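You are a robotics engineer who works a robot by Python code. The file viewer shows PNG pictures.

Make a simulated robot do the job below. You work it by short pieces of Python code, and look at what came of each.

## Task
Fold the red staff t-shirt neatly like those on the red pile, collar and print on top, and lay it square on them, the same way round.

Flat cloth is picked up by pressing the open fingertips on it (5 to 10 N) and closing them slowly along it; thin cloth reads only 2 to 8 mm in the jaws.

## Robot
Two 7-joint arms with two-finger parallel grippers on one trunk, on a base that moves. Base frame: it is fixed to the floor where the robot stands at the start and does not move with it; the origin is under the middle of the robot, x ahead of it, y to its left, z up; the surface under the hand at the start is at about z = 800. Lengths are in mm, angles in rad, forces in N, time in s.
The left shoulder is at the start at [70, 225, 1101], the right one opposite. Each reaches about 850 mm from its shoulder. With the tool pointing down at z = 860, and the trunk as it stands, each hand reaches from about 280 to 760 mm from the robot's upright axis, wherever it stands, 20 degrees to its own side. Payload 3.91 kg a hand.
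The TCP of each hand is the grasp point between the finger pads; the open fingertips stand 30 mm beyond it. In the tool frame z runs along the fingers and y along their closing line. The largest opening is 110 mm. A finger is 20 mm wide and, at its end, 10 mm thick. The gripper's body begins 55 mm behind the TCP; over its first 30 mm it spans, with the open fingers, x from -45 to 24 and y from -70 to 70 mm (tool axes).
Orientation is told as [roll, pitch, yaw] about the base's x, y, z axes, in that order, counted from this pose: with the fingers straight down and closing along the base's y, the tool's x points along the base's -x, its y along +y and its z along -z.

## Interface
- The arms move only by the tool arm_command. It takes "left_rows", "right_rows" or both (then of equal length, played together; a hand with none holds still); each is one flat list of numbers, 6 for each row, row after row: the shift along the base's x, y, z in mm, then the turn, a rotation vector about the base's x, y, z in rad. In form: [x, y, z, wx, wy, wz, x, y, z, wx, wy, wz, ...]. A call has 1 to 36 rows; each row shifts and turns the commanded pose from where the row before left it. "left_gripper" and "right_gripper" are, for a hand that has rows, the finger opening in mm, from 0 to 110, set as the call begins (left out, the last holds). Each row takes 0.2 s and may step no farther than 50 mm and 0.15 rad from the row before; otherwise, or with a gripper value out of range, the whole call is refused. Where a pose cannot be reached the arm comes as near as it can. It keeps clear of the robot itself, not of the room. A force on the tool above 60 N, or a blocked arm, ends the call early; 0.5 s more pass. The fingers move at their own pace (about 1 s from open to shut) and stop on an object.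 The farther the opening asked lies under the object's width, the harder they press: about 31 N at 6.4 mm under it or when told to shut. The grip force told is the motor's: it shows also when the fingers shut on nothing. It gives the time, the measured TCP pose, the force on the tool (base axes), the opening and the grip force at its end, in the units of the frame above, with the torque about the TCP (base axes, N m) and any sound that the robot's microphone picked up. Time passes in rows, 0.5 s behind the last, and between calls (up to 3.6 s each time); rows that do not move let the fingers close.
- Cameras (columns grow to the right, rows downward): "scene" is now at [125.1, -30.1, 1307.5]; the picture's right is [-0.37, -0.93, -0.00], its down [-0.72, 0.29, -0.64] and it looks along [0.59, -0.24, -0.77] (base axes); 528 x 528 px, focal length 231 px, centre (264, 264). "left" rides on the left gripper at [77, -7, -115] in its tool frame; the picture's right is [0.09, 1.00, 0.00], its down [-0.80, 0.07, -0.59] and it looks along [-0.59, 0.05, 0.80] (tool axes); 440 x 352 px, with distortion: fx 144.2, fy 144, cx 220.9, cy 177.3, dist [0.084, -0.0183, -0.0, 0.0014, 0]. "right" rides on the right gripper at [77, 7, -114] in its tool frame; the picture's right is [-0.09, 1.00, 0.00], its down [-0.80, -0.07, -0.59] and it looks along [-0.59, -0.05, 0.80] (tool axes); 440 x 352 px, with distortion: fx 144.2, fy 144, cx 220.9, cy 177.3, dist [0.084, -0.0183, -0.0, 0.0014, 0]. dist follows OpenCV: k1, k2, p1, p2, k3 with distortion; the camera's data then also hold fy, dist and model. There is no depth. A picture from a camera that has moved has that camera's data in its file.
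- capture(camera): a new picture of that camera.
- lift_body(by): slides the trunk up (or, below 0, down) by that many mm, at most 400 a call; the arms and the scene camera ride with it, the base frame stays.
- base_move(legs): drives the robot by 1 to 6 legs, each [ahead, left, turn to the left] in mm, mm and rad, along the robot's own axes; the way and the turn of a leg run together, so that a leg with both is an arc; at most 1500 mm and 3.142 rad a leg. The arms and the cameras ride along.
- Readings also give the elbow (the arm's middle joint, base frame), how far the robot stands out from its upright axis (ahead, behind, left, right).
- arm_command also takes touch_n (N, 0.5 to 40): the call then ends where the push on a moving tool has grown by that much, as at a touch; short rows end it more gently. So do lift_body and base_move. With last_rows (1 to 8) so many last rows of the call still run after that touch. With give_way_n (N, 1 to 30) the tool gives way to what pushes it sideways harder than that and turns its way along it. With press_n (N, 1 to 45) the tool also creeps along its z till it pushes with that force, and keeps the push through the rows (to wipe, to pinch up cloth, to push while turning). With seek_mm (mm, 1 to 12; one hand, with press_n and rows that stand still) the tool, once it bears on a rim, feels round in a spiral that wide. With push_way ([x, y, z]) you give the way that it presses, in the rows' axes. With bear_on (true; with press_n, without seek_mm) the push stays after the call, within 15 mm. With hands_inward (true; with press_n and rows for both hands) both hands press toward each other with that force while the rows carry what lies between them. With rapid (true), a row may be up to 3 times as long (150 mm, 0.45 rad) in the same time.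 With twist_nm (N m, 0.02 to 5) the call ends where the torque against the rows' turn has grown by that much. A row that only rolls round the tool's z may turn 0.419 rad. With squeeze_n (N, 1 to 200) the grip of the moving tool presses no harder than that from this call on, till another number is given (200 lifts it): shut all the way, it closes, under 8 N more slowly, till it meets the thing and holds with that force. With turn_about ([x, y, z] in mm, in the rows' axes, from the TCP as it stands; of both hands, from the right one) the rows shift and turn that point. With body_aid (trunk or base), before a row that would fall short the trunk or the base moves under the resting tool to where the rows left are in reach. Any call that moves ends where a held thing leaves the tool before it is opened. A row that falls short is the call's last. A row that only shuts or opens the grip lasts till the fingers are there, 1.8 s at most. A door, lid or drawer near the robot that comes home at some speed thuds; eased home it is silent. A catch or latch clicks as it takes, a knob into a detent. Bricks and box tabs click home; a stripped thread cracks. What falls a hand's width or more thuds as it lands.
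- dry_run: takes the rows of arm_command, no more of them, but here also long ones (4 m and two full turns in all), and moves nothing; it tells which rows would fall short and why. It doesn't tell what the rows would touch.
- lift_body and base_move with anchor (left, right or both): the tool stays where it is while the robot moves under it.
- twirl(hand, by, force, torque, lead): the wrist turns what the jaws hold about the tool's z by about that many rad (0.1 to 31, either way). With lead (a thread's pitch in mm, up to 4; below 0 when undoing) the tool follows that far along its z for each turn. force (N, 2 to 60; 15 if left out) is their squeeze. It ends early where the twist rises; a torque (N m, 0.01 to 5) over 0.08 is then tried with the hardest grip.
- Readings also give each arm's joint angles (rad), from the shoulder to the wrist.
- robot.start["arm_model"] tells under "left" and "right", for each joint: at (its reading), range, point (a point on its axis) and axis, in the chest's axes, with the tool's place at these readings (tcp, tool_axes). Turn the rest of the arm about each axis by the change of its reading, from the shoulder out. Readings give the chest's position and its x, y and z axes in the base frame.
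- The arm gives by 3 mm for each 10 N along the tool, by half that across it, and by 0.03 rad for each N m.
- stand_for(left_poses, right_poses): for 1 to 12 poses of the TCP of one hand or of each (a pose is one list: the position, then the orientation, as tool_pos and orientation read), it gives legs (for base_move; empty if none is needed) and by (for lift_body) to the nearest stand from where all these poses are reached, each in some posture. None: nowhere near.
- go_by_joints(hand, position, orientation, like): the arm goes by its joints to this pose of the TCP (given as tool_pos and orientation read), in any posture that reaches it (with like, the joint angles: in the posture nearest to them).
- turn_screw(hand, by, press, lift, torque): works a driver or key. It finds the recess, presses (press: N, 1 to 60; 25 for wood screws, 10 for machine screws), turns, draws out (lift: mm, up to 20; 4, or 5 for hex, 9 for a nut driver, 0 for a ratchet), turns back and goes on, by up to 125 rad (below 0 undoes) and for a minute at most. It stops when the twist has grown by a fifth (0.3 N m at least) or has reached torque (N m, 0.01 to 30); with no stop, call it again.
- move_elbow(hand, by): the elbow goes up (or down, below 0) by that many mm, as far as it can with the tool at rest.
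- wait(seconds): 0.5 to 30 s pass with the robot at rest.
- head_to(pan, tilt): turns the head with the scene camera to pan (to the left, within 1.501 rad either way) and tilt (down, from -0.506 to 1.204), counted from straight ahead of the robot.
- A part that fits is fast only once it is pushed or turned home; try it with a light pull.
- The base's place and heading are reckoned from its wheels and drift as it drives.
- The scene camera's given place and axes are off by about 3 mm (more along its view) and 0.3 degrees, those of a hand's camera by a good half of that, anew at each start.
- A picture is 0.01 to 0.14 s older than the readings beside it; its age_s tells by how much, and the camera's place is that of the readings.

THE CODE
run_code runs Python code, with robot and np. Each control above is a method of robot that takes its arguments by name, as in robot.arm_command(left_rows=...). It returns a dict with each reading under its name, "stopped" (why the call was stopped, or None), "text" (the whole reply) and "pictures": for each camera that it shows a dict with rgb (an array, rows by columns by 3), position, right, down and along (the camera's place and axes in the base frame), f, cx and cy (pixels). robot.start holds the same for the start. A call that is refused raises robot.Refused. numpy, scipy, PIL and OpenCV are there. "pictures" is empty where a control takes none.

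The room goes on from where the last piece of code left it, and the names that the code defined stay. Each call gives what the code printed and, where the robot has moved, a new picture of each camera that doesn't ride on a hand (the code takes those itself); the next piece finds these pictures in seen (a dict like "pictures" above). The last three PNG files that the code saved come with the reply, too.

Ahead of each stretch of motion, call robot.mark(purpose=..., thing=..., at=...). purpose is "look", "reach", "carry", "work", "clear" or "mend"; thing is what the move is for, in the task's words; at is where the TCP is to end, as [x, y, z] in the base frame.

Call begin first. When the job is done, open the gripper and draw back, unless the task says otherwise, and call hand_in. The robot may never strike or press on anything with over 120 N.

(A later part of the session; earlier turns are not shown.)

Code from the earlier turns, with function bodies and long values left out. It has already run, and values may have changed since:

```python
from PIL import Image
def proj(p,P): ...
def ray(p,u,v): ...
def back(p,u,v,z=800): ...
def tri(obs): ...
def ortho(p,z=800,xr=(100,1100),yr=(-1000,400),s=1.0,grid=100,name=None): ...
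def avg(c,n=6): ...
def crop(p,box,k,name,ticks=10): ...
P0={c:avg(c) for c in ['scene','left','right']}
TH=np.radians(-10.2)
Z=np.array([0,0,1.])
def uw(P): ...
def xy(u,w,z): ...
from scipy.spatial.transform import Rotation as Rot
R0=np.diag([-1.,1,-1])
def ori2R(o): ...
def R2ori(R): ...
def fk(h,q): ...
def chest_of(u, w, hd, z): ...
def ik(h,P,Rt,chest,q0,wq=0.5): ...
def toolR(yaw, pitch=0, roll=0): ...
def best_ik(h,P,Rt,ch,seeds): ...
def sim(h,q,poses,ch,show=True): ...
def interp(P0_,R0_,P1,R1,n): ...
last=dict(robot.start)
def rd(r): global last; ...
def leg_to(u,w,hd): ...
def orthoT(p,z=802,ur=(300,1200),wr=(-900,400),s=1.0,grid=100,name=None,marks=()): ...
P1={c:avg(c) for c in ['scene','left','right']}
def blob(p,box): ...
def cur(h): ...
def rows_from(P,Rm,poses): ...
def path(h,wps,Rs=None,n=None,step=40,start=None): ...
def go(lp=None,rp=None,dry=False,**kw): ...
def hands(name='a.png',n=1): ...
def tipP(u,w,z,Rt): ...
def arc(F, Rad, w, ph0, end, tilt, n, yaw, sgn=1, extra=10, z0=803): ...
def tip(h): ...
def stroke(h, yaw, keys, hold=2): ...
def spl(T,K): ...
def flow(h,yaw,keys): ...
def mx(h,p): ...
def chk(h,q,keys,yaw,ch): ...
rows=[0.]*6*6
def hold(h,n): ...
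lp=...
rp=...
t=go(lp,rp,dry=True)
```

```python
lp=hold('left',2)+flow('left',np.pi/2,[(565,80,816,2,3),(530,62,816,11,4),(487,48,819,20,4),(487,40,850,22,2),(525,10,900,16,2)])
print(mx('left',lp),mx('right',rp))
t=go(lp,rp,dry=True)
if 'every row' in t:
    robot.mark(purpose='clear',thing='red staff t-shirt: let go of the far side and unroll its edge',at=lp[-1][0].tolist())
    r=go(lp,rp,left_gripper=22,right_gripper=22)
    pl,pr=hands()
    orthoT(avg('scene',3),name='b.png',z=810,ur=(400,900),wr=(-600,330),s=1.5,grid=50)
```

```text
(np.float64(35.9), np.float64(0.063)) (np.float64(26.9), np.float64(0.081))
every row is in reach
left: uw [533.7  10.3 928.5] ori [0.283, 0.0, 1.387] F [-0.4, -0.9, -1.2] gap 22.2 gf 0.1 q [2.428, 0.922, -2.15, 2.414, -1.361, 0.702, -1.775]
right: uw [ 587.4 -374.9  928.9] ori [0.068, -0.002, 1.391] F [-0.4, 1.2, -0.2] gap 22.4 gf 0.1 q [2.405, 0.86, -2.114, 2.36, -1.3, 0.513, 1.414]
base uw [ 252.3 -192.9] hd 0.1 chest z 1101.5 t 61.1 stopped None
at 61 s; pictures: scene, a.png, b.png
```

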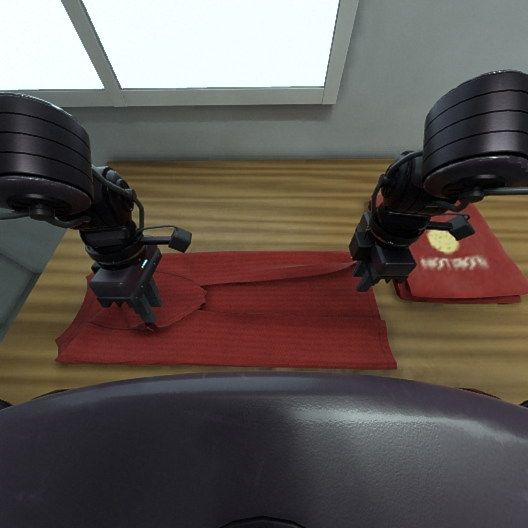

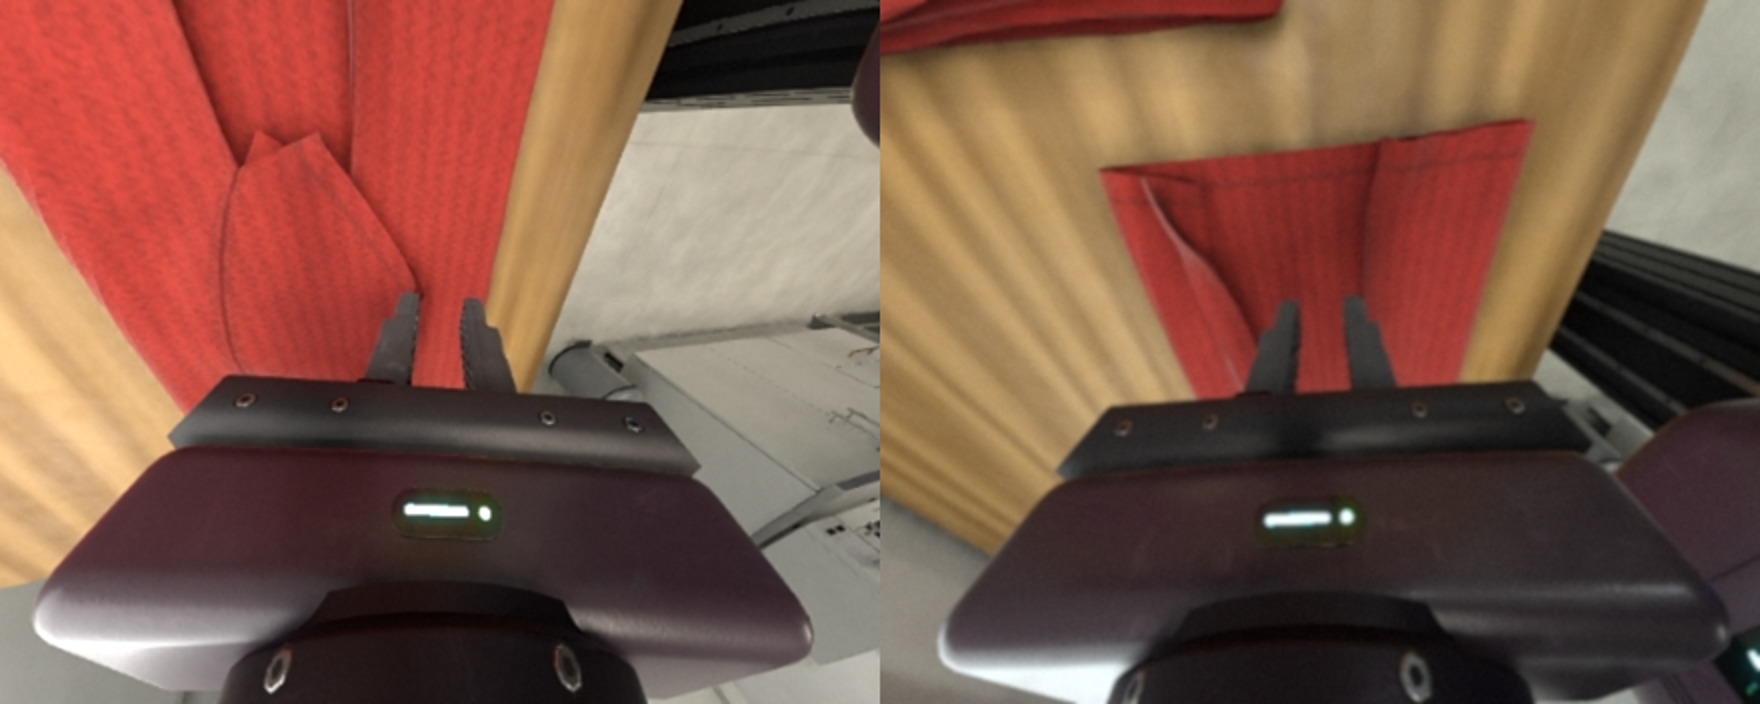

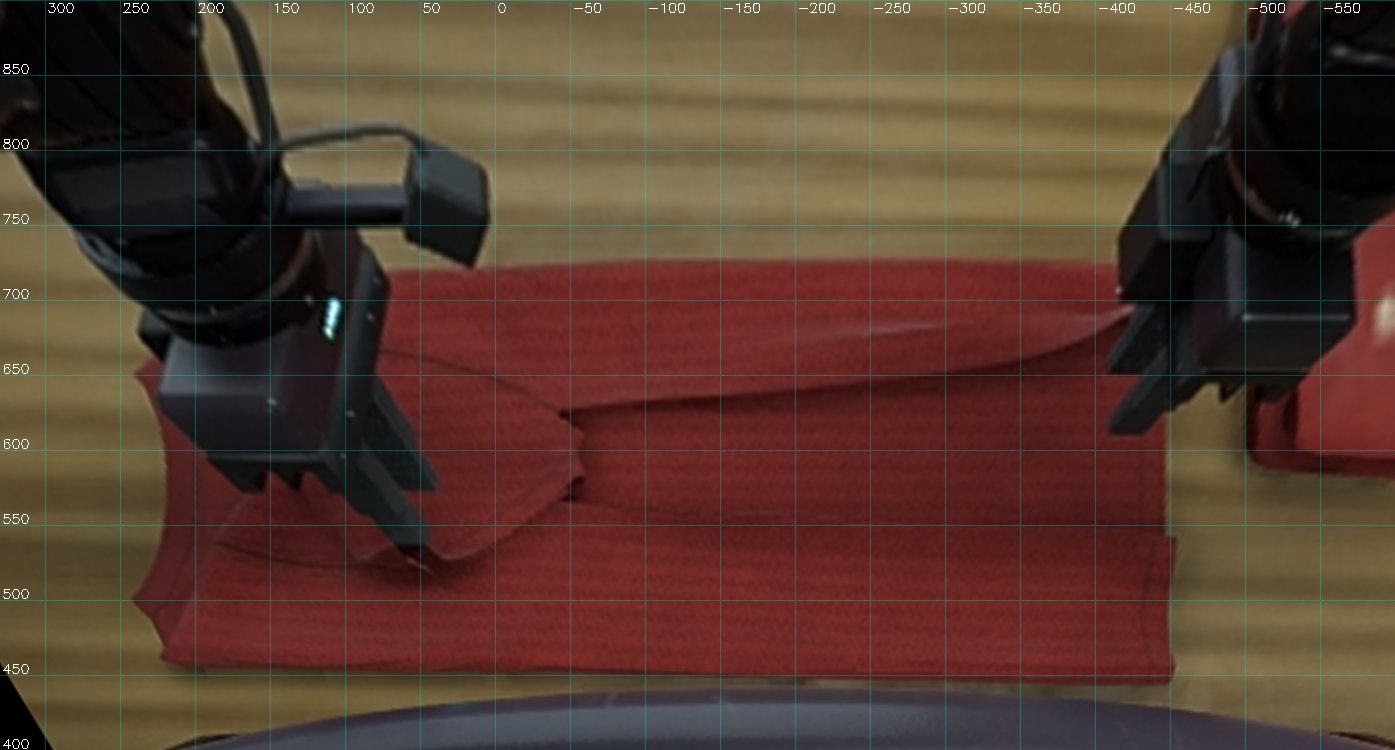

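```python
pl=avg('left',5);pr=avg('right',5);ps=avg('scene',5)
crop(pr,(90,50,340,210),6,'a.png',20)
crop(ps,(180,235,410,380),6,'b.png',20)
a=orthoT(pl,z=810,ur=(420,770),wr=(-180,200),s=2,grid=50); b=orthoT(pr,z=810,ur=(420,770),wr=(-520,-200),s=2,grid=50)
Image.fromarray(np.hstack([a,b])).save('c.png')
```

```text
at 61 s; pictures: a.png, b.png, c.png
```

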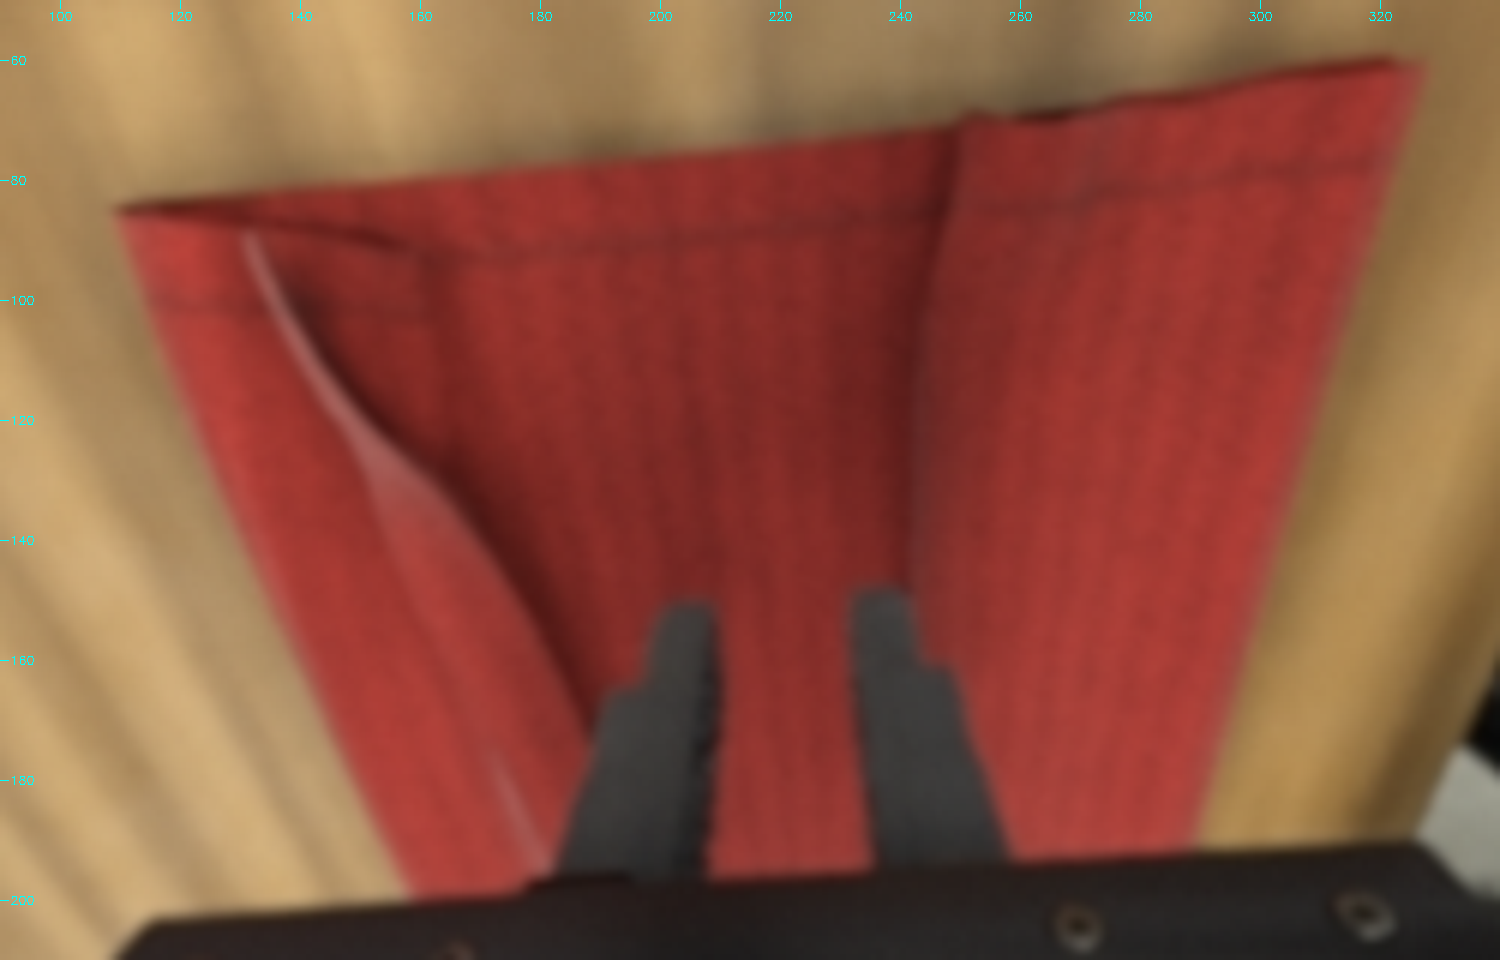

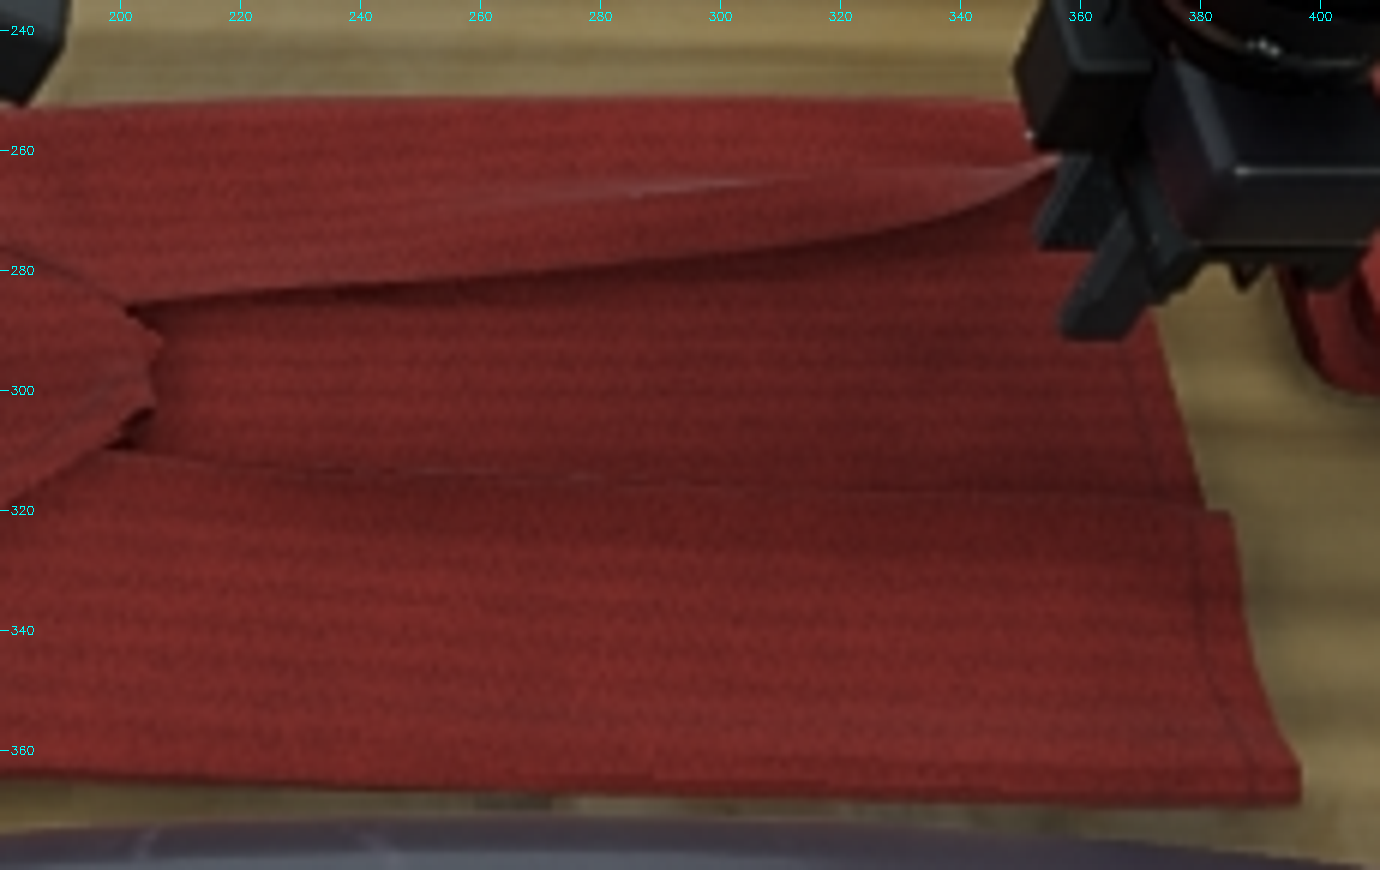

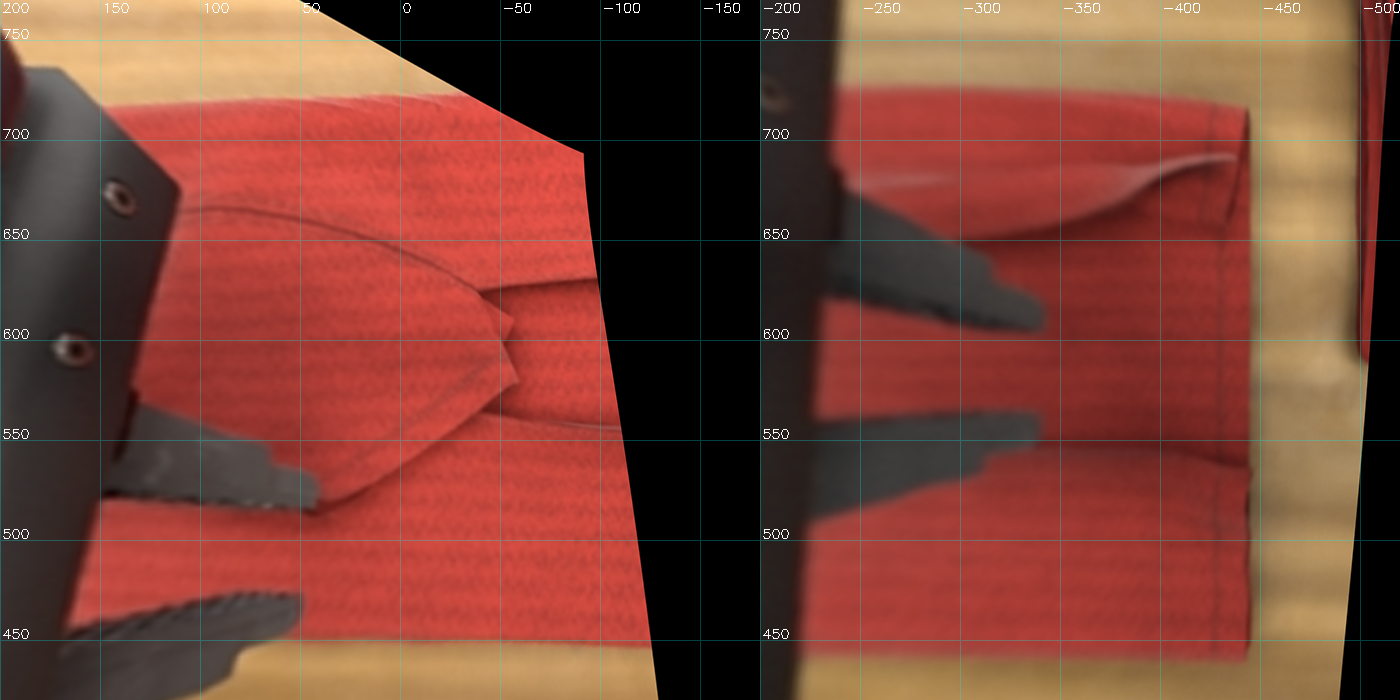

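```python
rp=flow('right',np.pi/2,[(690,-400,875,0,4),(716,-406,840,0,2),(712,-408,820,0,2),(675,-408,811,0,3),(605,-410,810,0,5),(580,-410,845,4,2),(585,-410,900,4,2)])
print(mx('right',rp))
t=go(None,rp,dry=True)
if 'every row' in t:
    robot.mark(purpose='mend',thing='red staff t-shirt: brush the standing hem corner flat',at=rp[15][0].tolist())
    r=go(None,rp,right_gripper=0)
    pr=avg('right',3);ps=avg('scene',3)
    crop(pr,(90,50,340,210),5,'a.png',20)
    orthoT(ps,name='b.png',z=810,ur=(400,900),wr=(-600,330),s=1.5,grid=50)
```

```text
(np.float64(32.9), np.float64(0.035))
every row is in reach
left: uw [533.5  10.  928.5] ori [0.283, 0.0, 1.387] F [0.1, -0.5, -1.9] gap 22.2 gf 0.1 q [2.428, 0.922, -2.15, 2.414, -1.361, 0.7, -1.777]
right: uw [ 587.1 -410.7  930.9] ori [0.068, -0.004, 1.391] F [-0.3, 0.5, -1.7] gap 0.0 gf 21.4 q [2.464, 0.976, -2.183, 2.363, -1.374, 0.503, 1.278]
base uw [ 252.3 -192.9] hd 0.1 chest z 1101.7 t 65.7 stopped None
at 66 s; pictures: scene, a.png, b.png
```

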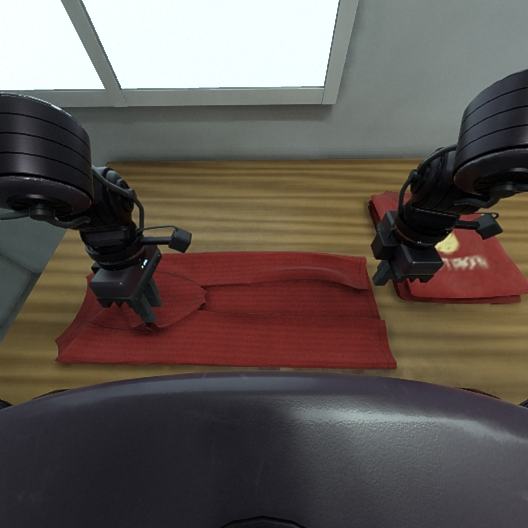

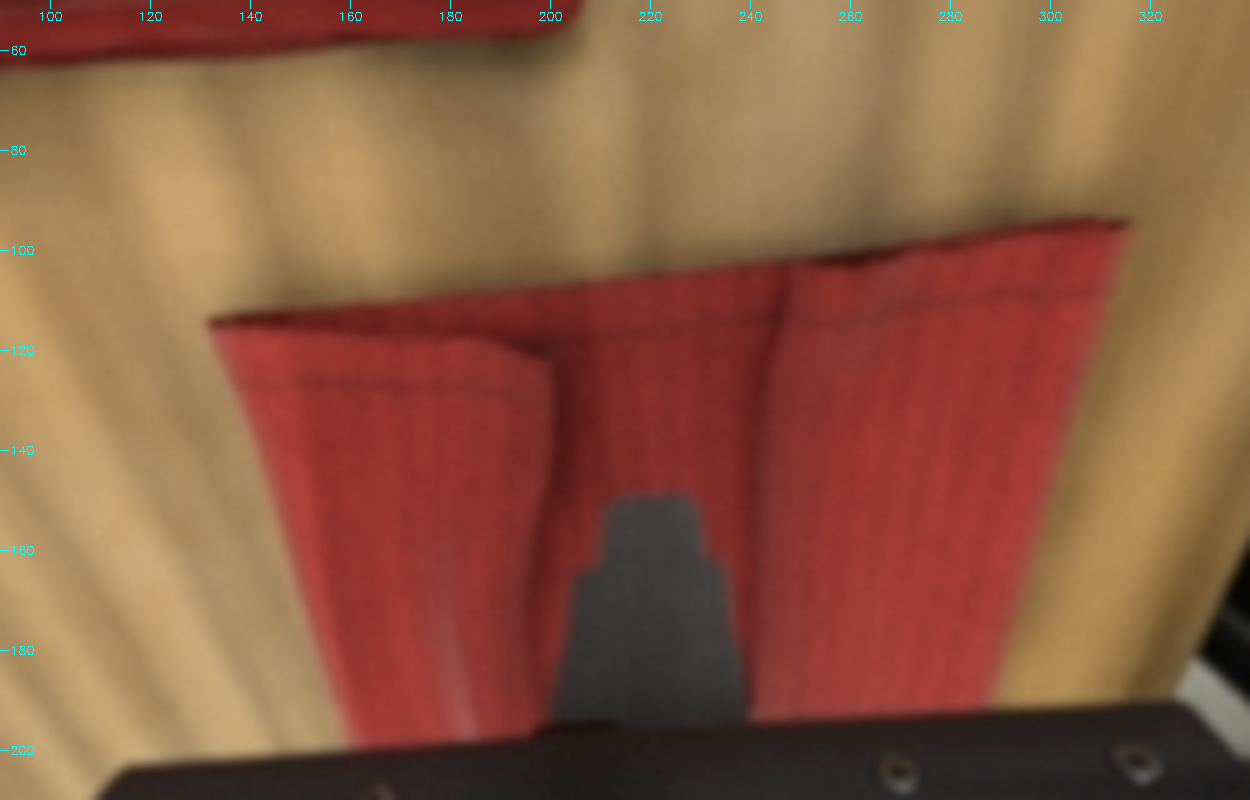

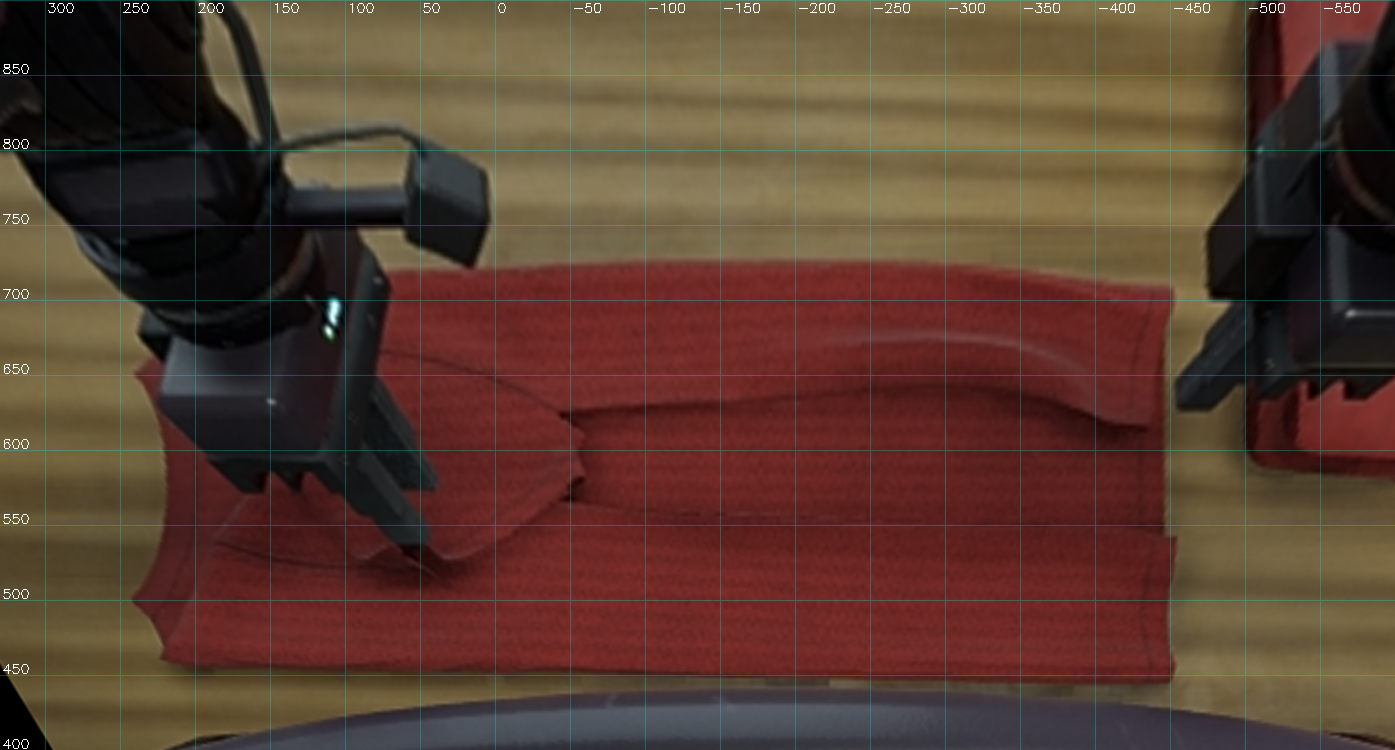

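```python
qL=np.array(last['left_joint angles']);qR=np.array(last['right_joint angles'])
def segd(a,b,c,d):
    t=np.linspace(0,1,12)[:,None]; A=a+(b-a)*t; C=c+(d-c)*t
    return np.linalg.norm(A[:,None]-C[None],axis=2).min()
def chain(h,q,ch):
    p,Rr,pts=fk(h,q); c,Rc=ch
    L=[pts[1],pts[3],pts[4],pts[6],p]; return [Rc@x+c for x in L]
def sim2(qL,qR,keys,sub=4,verbose=True):
    # keys: (base(u,w,hd,z), Ltip, LR, Rtip, RR)
    prev=None
    for k in keys:
        steps=[k] if prev is None else [(np.array(prev[0])+(np.array(k[0])-prev[0])*i/sub,np.array(prev[1])+(np.array(k[1])-prev[1])*i/sub,interp(Z,prev[2],Z,k[2],sub)[i-1][1],np.array(prev[3])+(np.array(k[3])-prev[3])*i/sub,interp(Z,prev[4],Z,k[4],sub)[i-1][1]) for i in range(1,sub+1)]
        eL=eR=0;dm=1e9
        for s in steps:
            ch=chest_of(*s[0])
            qL,e1,_=ik('left',*tipP(*s[1],s[2]),ch,qL,1.0); qR,e2,_=ik('right',*tipP(*s[3],s[4]),ch,qR,1.0)
            eL=max(eL,e1);eR=max(eR,e2)
            A=chain('left',qL,ch);Bc=chain('right',qR,ch)
            dm=min(dm,min(segd(A[i],A[i+1],Bc[j],Bc[j+1]) for i in range(4) for j in range(4)))
        if verbose: print(np.round(k[0],2),k[1],'L e%.0f'%eL,qL,'| R e%.0f'%eR,qR,'d%.0f'%dm)
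        prev=k
    return qL,qR
d2r=np.radians
for yr in (0,180):
    print('right yaw',yr)
    YL2=lambda roll=0: toolR(np.pi,0,d2r(roll)); YR2=lambda roll=0: toolR(d2r(yr),0,d2r(roll))
    b1_=(140,-290,0,1101); b2_=(140,20,0,1101)
    keys=[(b1_,(415,-90,900),toolR(np.pi/2,d2r(16)),(475,-508,900),toolR(np.pi/2)),
      (b1_,(668,-412,803),YL2(),(482,-412,803),YR2()),
      (b1_,(668,-370,930),YL2(),(482,-370,930),YR2()),
      (b1_,(668,-270,1020),YL2(),(482,-270,1020),YR2()),
      (b2_,(668,40,1020),YL2(),(482,40,1020),YR2()),
      (b2_,(668,120,940),YL2(-15),(482,120,940),YR2(-15)),
      (b2_,(668,155,840),YL2(-30),(482,155,840),YR2(-30)),
      (b2_,(668,230,820),YL2(0),(482,230,820),YR2(0)),
      (b2_,(668,-110,803),YL2(0),(482,-110,803),YR2(0)),
      (b2_,(668,-60,1170),YL2(0),(482,-60,1170),YR2(0)),]
    sim2(qL,qR,keys)
```

```text
right yaw 0
[ 140 -290    0 1101] (415, -90, 900) L e0 [ 2.42  0.91 -2.15  2.4  -1.36  0.7  -1.78] | R e0 [ 2.47  1.   -2.18  2.4  -1.36  0.44  1.31] d400
[ 140 -290    0 1101] (668, -412, 803) L e0 [ 1.81 -0.38 -2.13  0.84 -1.22  0.59 -0.31] | R e22 [ 1.66  0.77 -1.7   2.22 -1.45  0.04  2.98] d115
[ 140 -290    0 1101] (668, -370, 930) L e0 [ 2.08 -0.23 -2.02  0.99 -1.38  0.72 -0.4 ] | R e45 [ 2.14  0.6  -1.75  2.11 -1.45  0.54  2.98] d112
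[ 140 -290    0 1101] (668, -270, 1020) L e0 [ 2.31  0.02 -2.09  1.19 -1.45  0.86 -0.54] | R e53 [ 2.44  0.15 -1.78  1.71 -1.45  0.9   2.98] d85
[ 140   20    0 1101] (668, 40, 1020) L e0 [ 2.31  0.02 -2.09  1.19 -1.45  0.86 -0.54] | R e49 [ 2.44  0.15 -1.78  1.71 -1.45  0.9   2.98] d85
[ 140   20    0 1101] (668, 120, 940) L e0 [ 2.15  0.54 -2.03  1.59 -1.17  0.62 -0.47] | R e51 [ 2.38 -0.38 -1.94  1.36 -1.45  0.96  2.98] d91
[ 140   20    0 1101] (668, 155, 840) L e0 [ 1.91  0.82 -2.07  1.65 -0.87  0.55 -0.6 ] | R e110 [ 2.05 -0.38 -1.97  1.36 -1.45  0.65  2.98] d126
[ 140   20    0 1101] (668, 230, 820) L e0 [ 2.04  0.58 -2.23  1.61 -1.17  0.37 -0.6 ] | R e96 [ 1.64 -0.38 -1.64  1.14 -1.45  0.17  2.98] d98
[ 140   20    0 1101] (668, -110, 803) L e4 [ 1.69 -0.38 -1.89  0.7  -1.41  0.35 -0.48] | R e67 [ 1.67  0.79 -1.71  2.24 -1.45  0.04  2.98] d83
[ 140   20    0 1101] (668, -60, 1170) L e22 [ 2.66 -0.34 -2.55  0.93 -0.56  1.59  0.12] | R e32 [ 2.95  0.32 -2.07  1.77 -1.45  1.25  2.76] d80
right yaw 180
[ 140 -290    0 1101] (415, -90, 900) L e0 [ 2.42  0.91 -2.15  2.4  -1.36  0.7  -1.78] | R e0 [ 2.47  1.   -2.18  2.4  -1.36  0.44  1.31] d400
[ 140 -290    0 1101] (668, -412, 803) L e0 [ 1.81 -0.38 -2.13  0.84 -1.22  0.59 -0.31] | R e0 [ 2.17  0.54 -2.23  2.3  -1.01  0.19  0.07] d129
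[ 140 -290    0 1101] (668, -370, 930) L e0 [ 2.08 -0.23 -2.02  0.99 -1.38  0.72 -0.4 ] | R e0 [ 2.42  0.51 -1.97  2.25 -1.14  0.6   0.15] d136
[ 140 -290    0 1101] (668, -270, 1020) L e0 [ 2.31  0.02 -2.09  1.19 -1.45  0.86 -0.54] | R e0 [ 2.52  0.21 -1.8   1.92 -1.19  0.87  0.2 ] d127
[ 140   20    0 1101] (668, 40, 1020) L e0 [ 2.31  0.02 -2.09  1.19 -1.45  0.86 -0.54] | R e0 [ 2.52  0.21 -1.8   1.92 -1.19  0.87  0.2 ] d127
[ 140   20    0 1101] (668, 120, 940) L e0 [ 2.15  0.54 -2.03  1.59 -1.17  0.62 -0.47] | R e0 [ 2.47 -0.35 -1.92  1.55 -1.22  0.93  0.2 ] d138
[ 140   20    0 1101] (668, 155, 840) L e0 [ 1.91  0.82 -2.07  1.65 -0.87  0.55 -0.6 ] | R e82 [ 2.05 -0.38 -1.89  1.5  -1.45  0.57  0.18] d154
[ 140   20    0 1101] (668, 230, 820) L e0 [ 2.04  0.58 -2.23  1.61 -1.17  0.37 -0.6 ] | R e64 [ 1.71 -0.38 -1.65  1.3  -1.45  0.16  0.12] d129
[ 140   20    0 1101] (668, -110, 803) L e4 [ 1.69 -0.38 -1.89  0.7  -1.41  0.35 -0.48] | R e0 [ 1.72  0.73 -1.74  2.27 -1.44  0.04 -0.04] d130
[ 140   20    0 1101] (668, -60, 1170) L e22 [ 2.66 -0.34 -2.55  0.93 -0.56  1.59  0.12] | R e16 [ 2.95  0.32 -2.07  1.77 -1.45  1.26 -0.38] d80
at 66 s; pictures: none, as the robot has not moved
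```

```python
print('leg foot',uw(back(P0['scene'],187,404,0)),uw(back(P1['scene'],128,425,0)),'right leg',uw(back(P1['scene'],363,324,0)))
print('hem',uw(back(pr,132,114.5,808)),uw(back(pr,316,94.5,808)),uw(back(pr,220,105,802)),uw(back(pr,200,122,808)),uw(back(pr,248,102,808)))
robot.mark(purpose='reach',thing='red staff t-shirt (hem corners)',at=xy(668,-412,835).tolist())
r=rd(robot.base_move(legs=[leg_to(140,-320,0)]))
def flow2(h,keys):
    # keys: (u,w,z,yaw_deg,pitch_deg,roll_deg,rows) of the fingertip
    P,Rm=cur(h); t0=tip(h)
    M=Rot.from_euler('z',-TH).as_matrix()@Rm@R0.T
    yaw,pitch,roll=np.degrees(Rot.from_matrix(M).as_euler('zyx'))
    yaw=keys[0][3]+((yaw-keys[0][3]+180)%360-180)
    K=np.array([np.r_[t0,yaw,pitch,roll]]+[k[:6] for k in keys],float); T=np.r_[0,np.cumsum([k[6] for k in keys])]
    sp=spl(T,K)
    return [tipP(*sp(i)[:3],toolR(*np.radians(sp(i)[3:]))) for i in range(1,T[-1]+1)]
lp=flow2('left',[(650,-290,895,150,2,0,10),(668,-412,850,180,0,0,6)])
rp=flow2('right',[(480,-460,885,150,1,0,10),(482,-412,850,180,0,0,6)])
print(mx('left',lp),mx('right',rp))
t=go(lp,rp,dry=True)
```

```text
leg foot [390.56 323.87   0.  ] [387.17 320.59   0.  ] right leg [  398.93 -1010.93     0.  ]
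hem [ 706.41 -443.33  808.  ] [ 438.87 -441.75  808.  ] [ 577.44 -443.7   802.  ] [ 611.06 -424.4   808.  ] [ 536.38 -444.27  808.  ]
left: uw [ 421.3 -117.3  928.8] ori [0.278, 0.002, 1.384] F [-0.8, -1.7, -1.1] gap 22.2 gf 0.1 q [2.431, 0.927, -2.149, 2.421, -1.36, 0.698, -1.772]
right: uw [ 473.4 -538.1  930.6] ori [0.068, -0.003, 1.386] F [-0.6, -0.5, -0.1] gap 0.0 gf 21.1 q [2.463, 0.976, -2.183, 2.363, -1.372, 0.501, 1.278]
base uw [ 139.6 -312. ] hd -0.4 chest z 1101.7 t 67.8 stopped None
(np.float64(36.4), np.float64(0.132)) (np.float64(11.5), np.float64(0.129))
every row is in reach
at 68 s; pictures: scene
```

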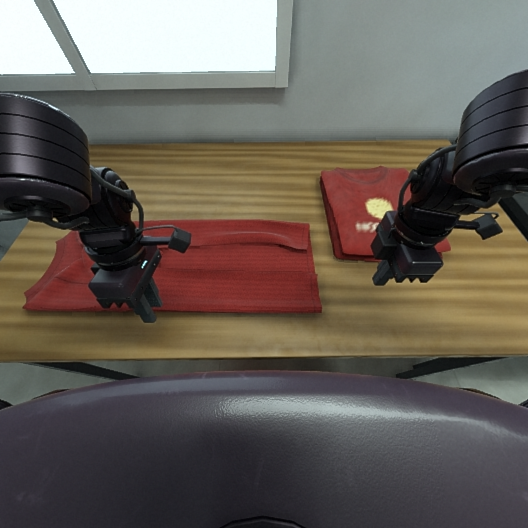

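```python
r=go(lp,rp,left_gripper=44,right_gripper=44)
pl,pr=hands(n=2)
a=orthoT(pl,z=808,ur=(560,780),wr=(-520,-280),s=3,grid=50,marks=[(668,-385),(668,-439)]); b=orthoT(pr,z=808,ur=(400,620),wr=(-520,-280),s=3,grid=50,marks=[(482,-385),(482,-439)])
Image.fromarray(np.hstack([a,b])).save('c.png')
```

```text
left: uw [ 667.9 -412.2  880.2] ori [-0.005, -0.002, 2.958] F [0.1, 0.1, -0.5] gap 44.3 gf 0.0 q [1.923, -0.241, -2.033, 1.009, -1.285, 0.574, -0.316]
right: uw [ 481.6 -412.5  880.1] ori [0.0, 0.0, 2.964] F [-0.9, -1.5, 1.2] gap 44.3 gf 0.1 q [2.272, 0.487, -2.103, 2.295, -1.045, 0.346, 0.157]
base uw [ 139.6 -312. ] hd -0.4 chest z 1101.6 t 72.0 stopped None
at 72 s; pictures: scene, a.png, c.png
```

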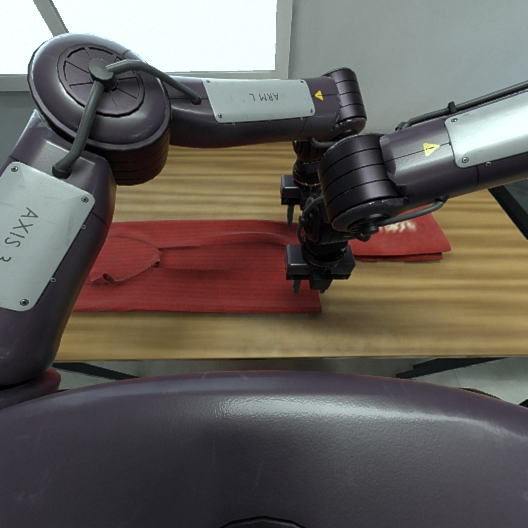

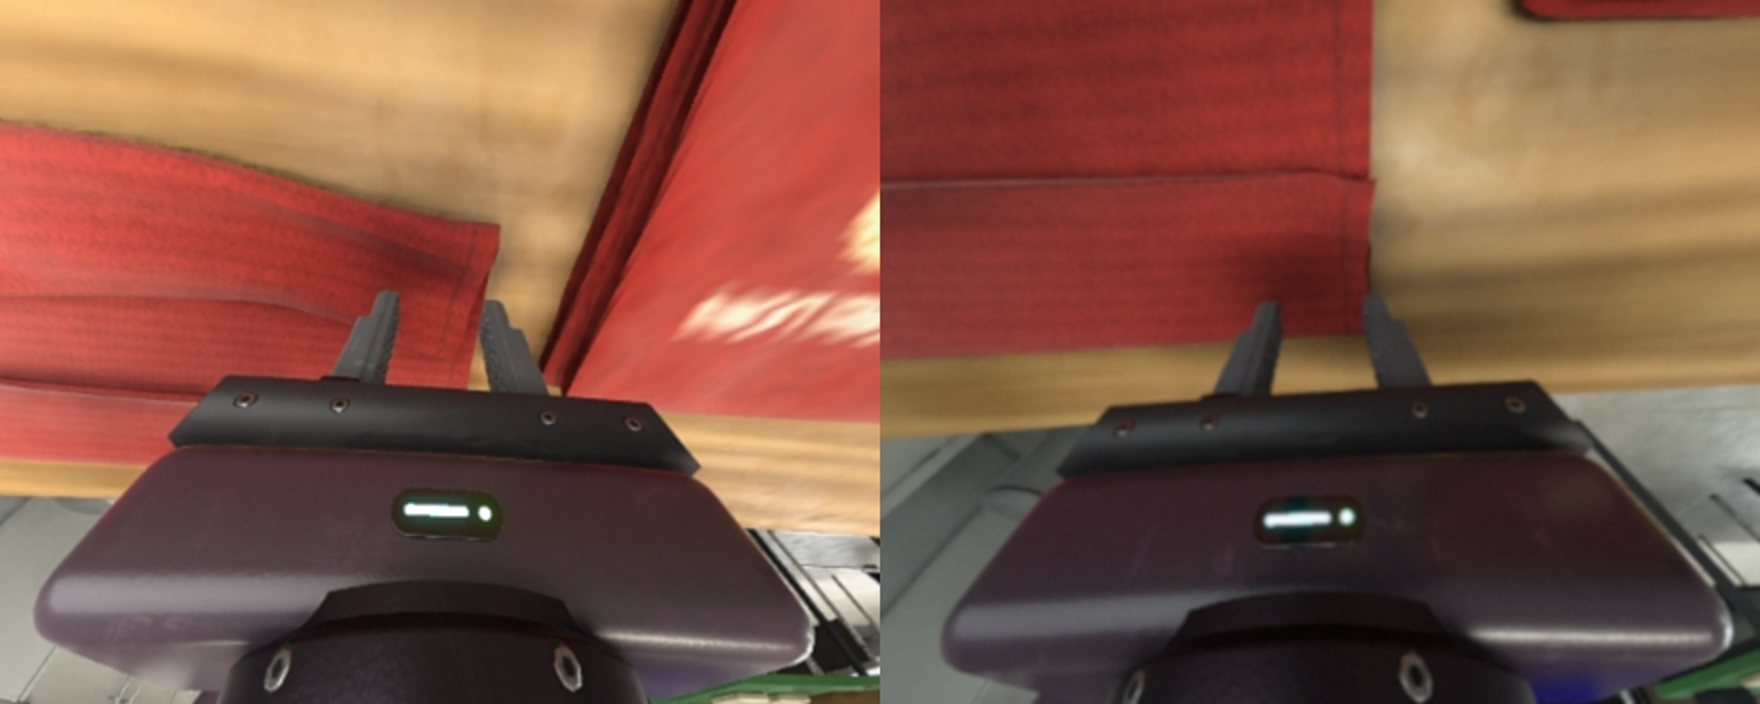

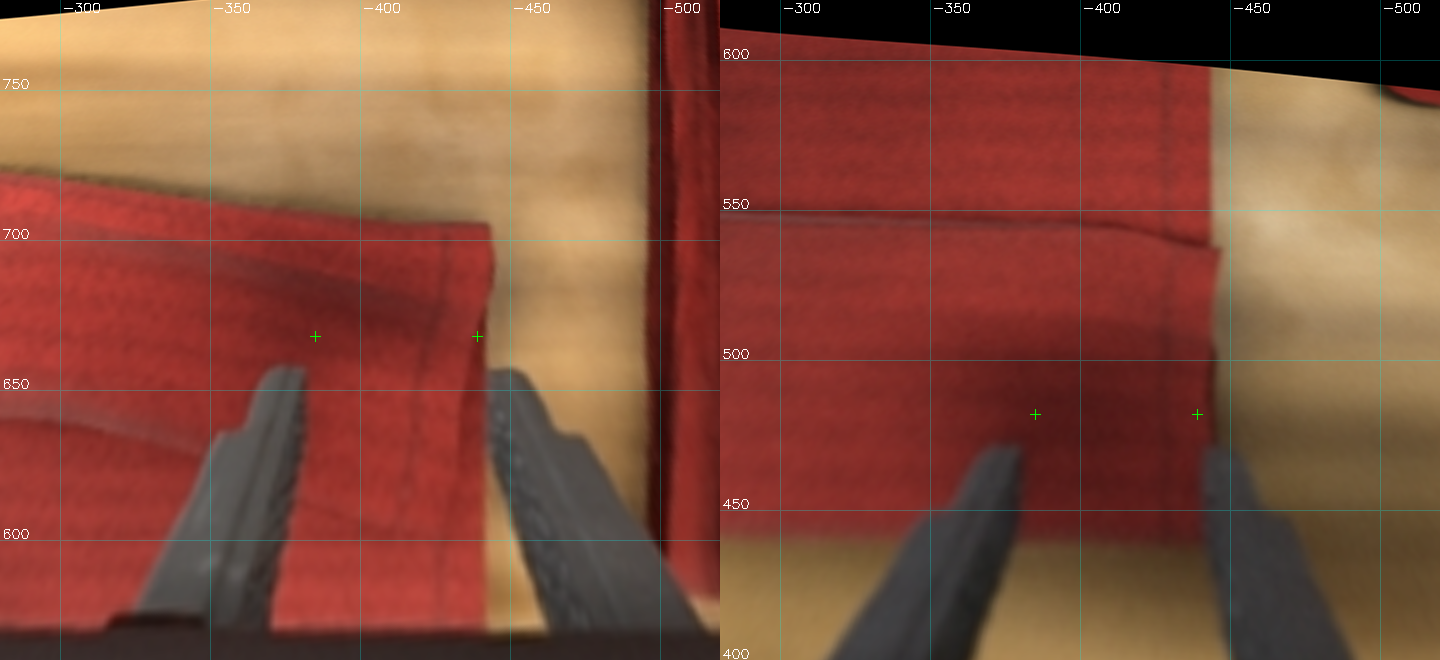

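```python
ps=avg('scene',6)
crop(ps,(60,205,220,320),8,'a.png',20)
orthoT(ps,name='b.png',z=812,ur=(420,760),wr=(-250,200),s=2.5,grid=50)
```

```text
at 72 s; pictures: a.png, b.png
```

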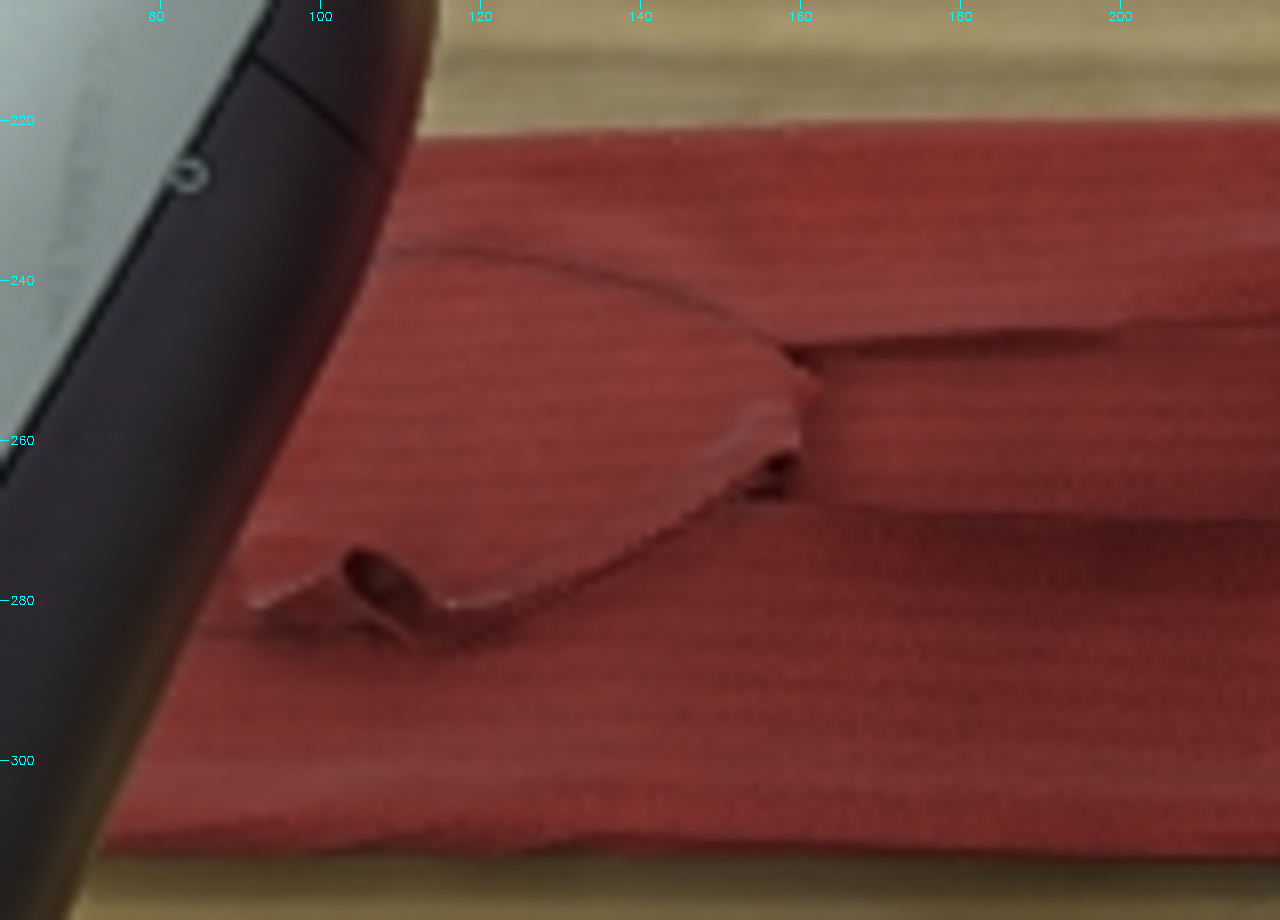

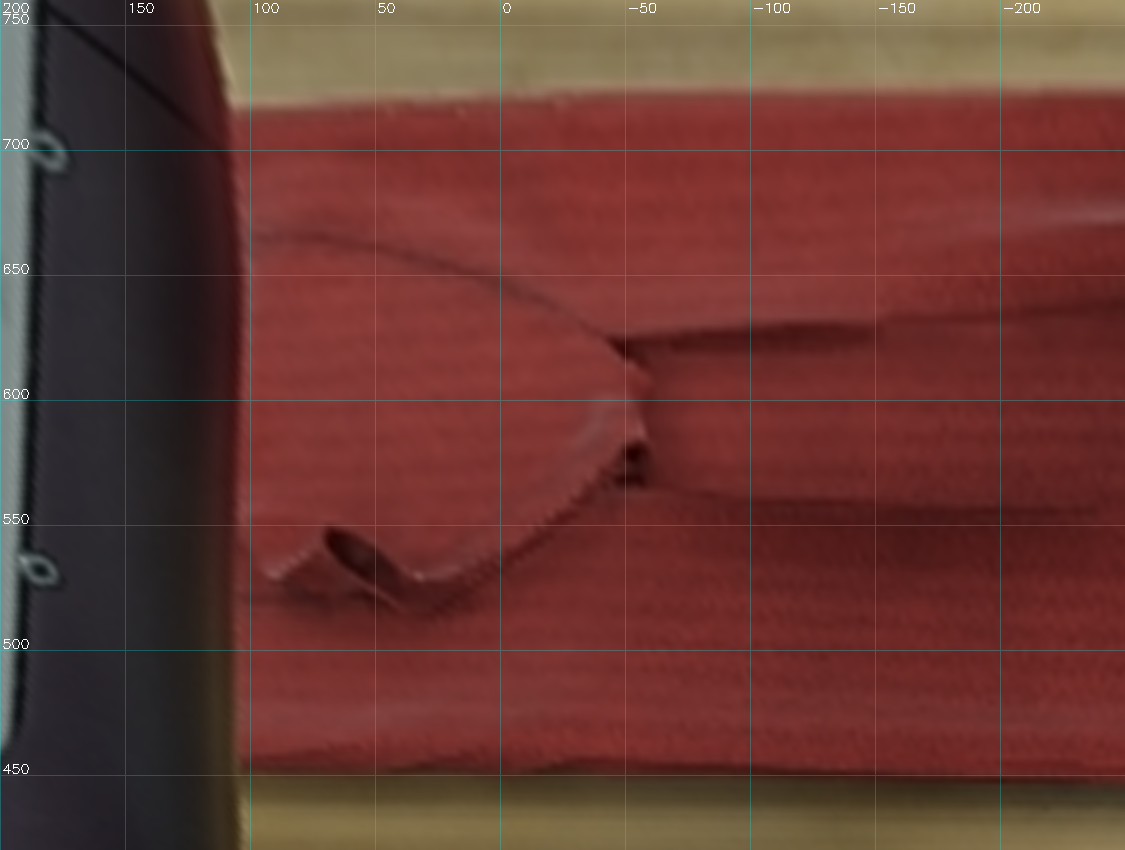

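```python
lp=flow2('left',[(670,-410,813,180,0,0,4)]); rp=flow2('right',[(480,-411,813,180,0,0,4)])
r=go(lp,rp)
rows=[0,0,-4,0,0,0]+[0]*6*5
r=rd(robot.arm_command(left_rows=rows,right_rows=rows,press_n=8))
if min(last['left_contact_force'][2],last['right_contact_force'][2])>5:
    rows=[0.]*6*6
    r=rd(robot.arm_command(left_rows=rows,right_rows=rows,press_n=8,left_gripper=0,right_gripper=0))
pl,pr=hands(n=2)
orthoT(avg('scene',3),name='b.png',z=808,ur=(400,900),wr=(-600,330),s=1.5,grid=50)
```

```text
left: uw [ 669.4 -409.5  842.4] ori [0.003, 0.003, 2.967] F [-0.2, -0.1, -0.2] gap 44.3 gf 0.0 q [1.848, -0.227, -2.049, 1.023, -1.23, 0.501, -0.288]
right: uw [ 480.2 -411.   842.7] ori [0.002, 0.0, 2.964] F [0.4, 0.6, 1.2] gap 44.3 gf 0.0 q [2.176, 0.449, -2.152, 2.276, -1.012, 0.229, 0.157]
base uw [ 139.6 -312. ] hd -0.4 chest z 1101.6 t 73.4 stopped None
left: uw [ 669.6 -409.6  834.6] ori [0.005, 0.007, 2.969] F [0.8, -0.9, 9.1] gap 44.5 gf 0.1 q [1.831, -0.229, -2.056, 1.016, -1.218, 0.49, -0.286]
right: uw [ 479.7 -410.8  835.1] ori [0.002, 0.0, 2.964] F [1.4, -0.6, 5.9] gap 44.5 gf 0.2 q [2.154, 0.442, -2.162, 2.269, -1.005, 0.206, 0.154]
base uw [ 139.6 -312. ] hd -0.4 chest z 1101.8 t 75.0 stopped None
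left: uw [ 669.7 -409.6  834.3] ori [0.007, 0.009, 2.974] F [0.7, -0.3, 8.0] gap 4.9 gf 6.1 q [1.829, -0.227, -2.054, 1.016, -1.218, 0.487, -0.281]
right: uw [ 479.8 -410.1  834.4] ori [-0.003, 0.002, 2.965] F [0.4, 0.8, 7.7] gap 3.4 gf 31.1 q [2.15, 0.445, -2.162, 2.269, -1.004, 0.201, 0.148]
base uw [ 139.6 -312. ] hd -0.4 chest z 1101.7 t 81.1 stopped None
at 81 s; pictures: scene, a.png, b.png
```

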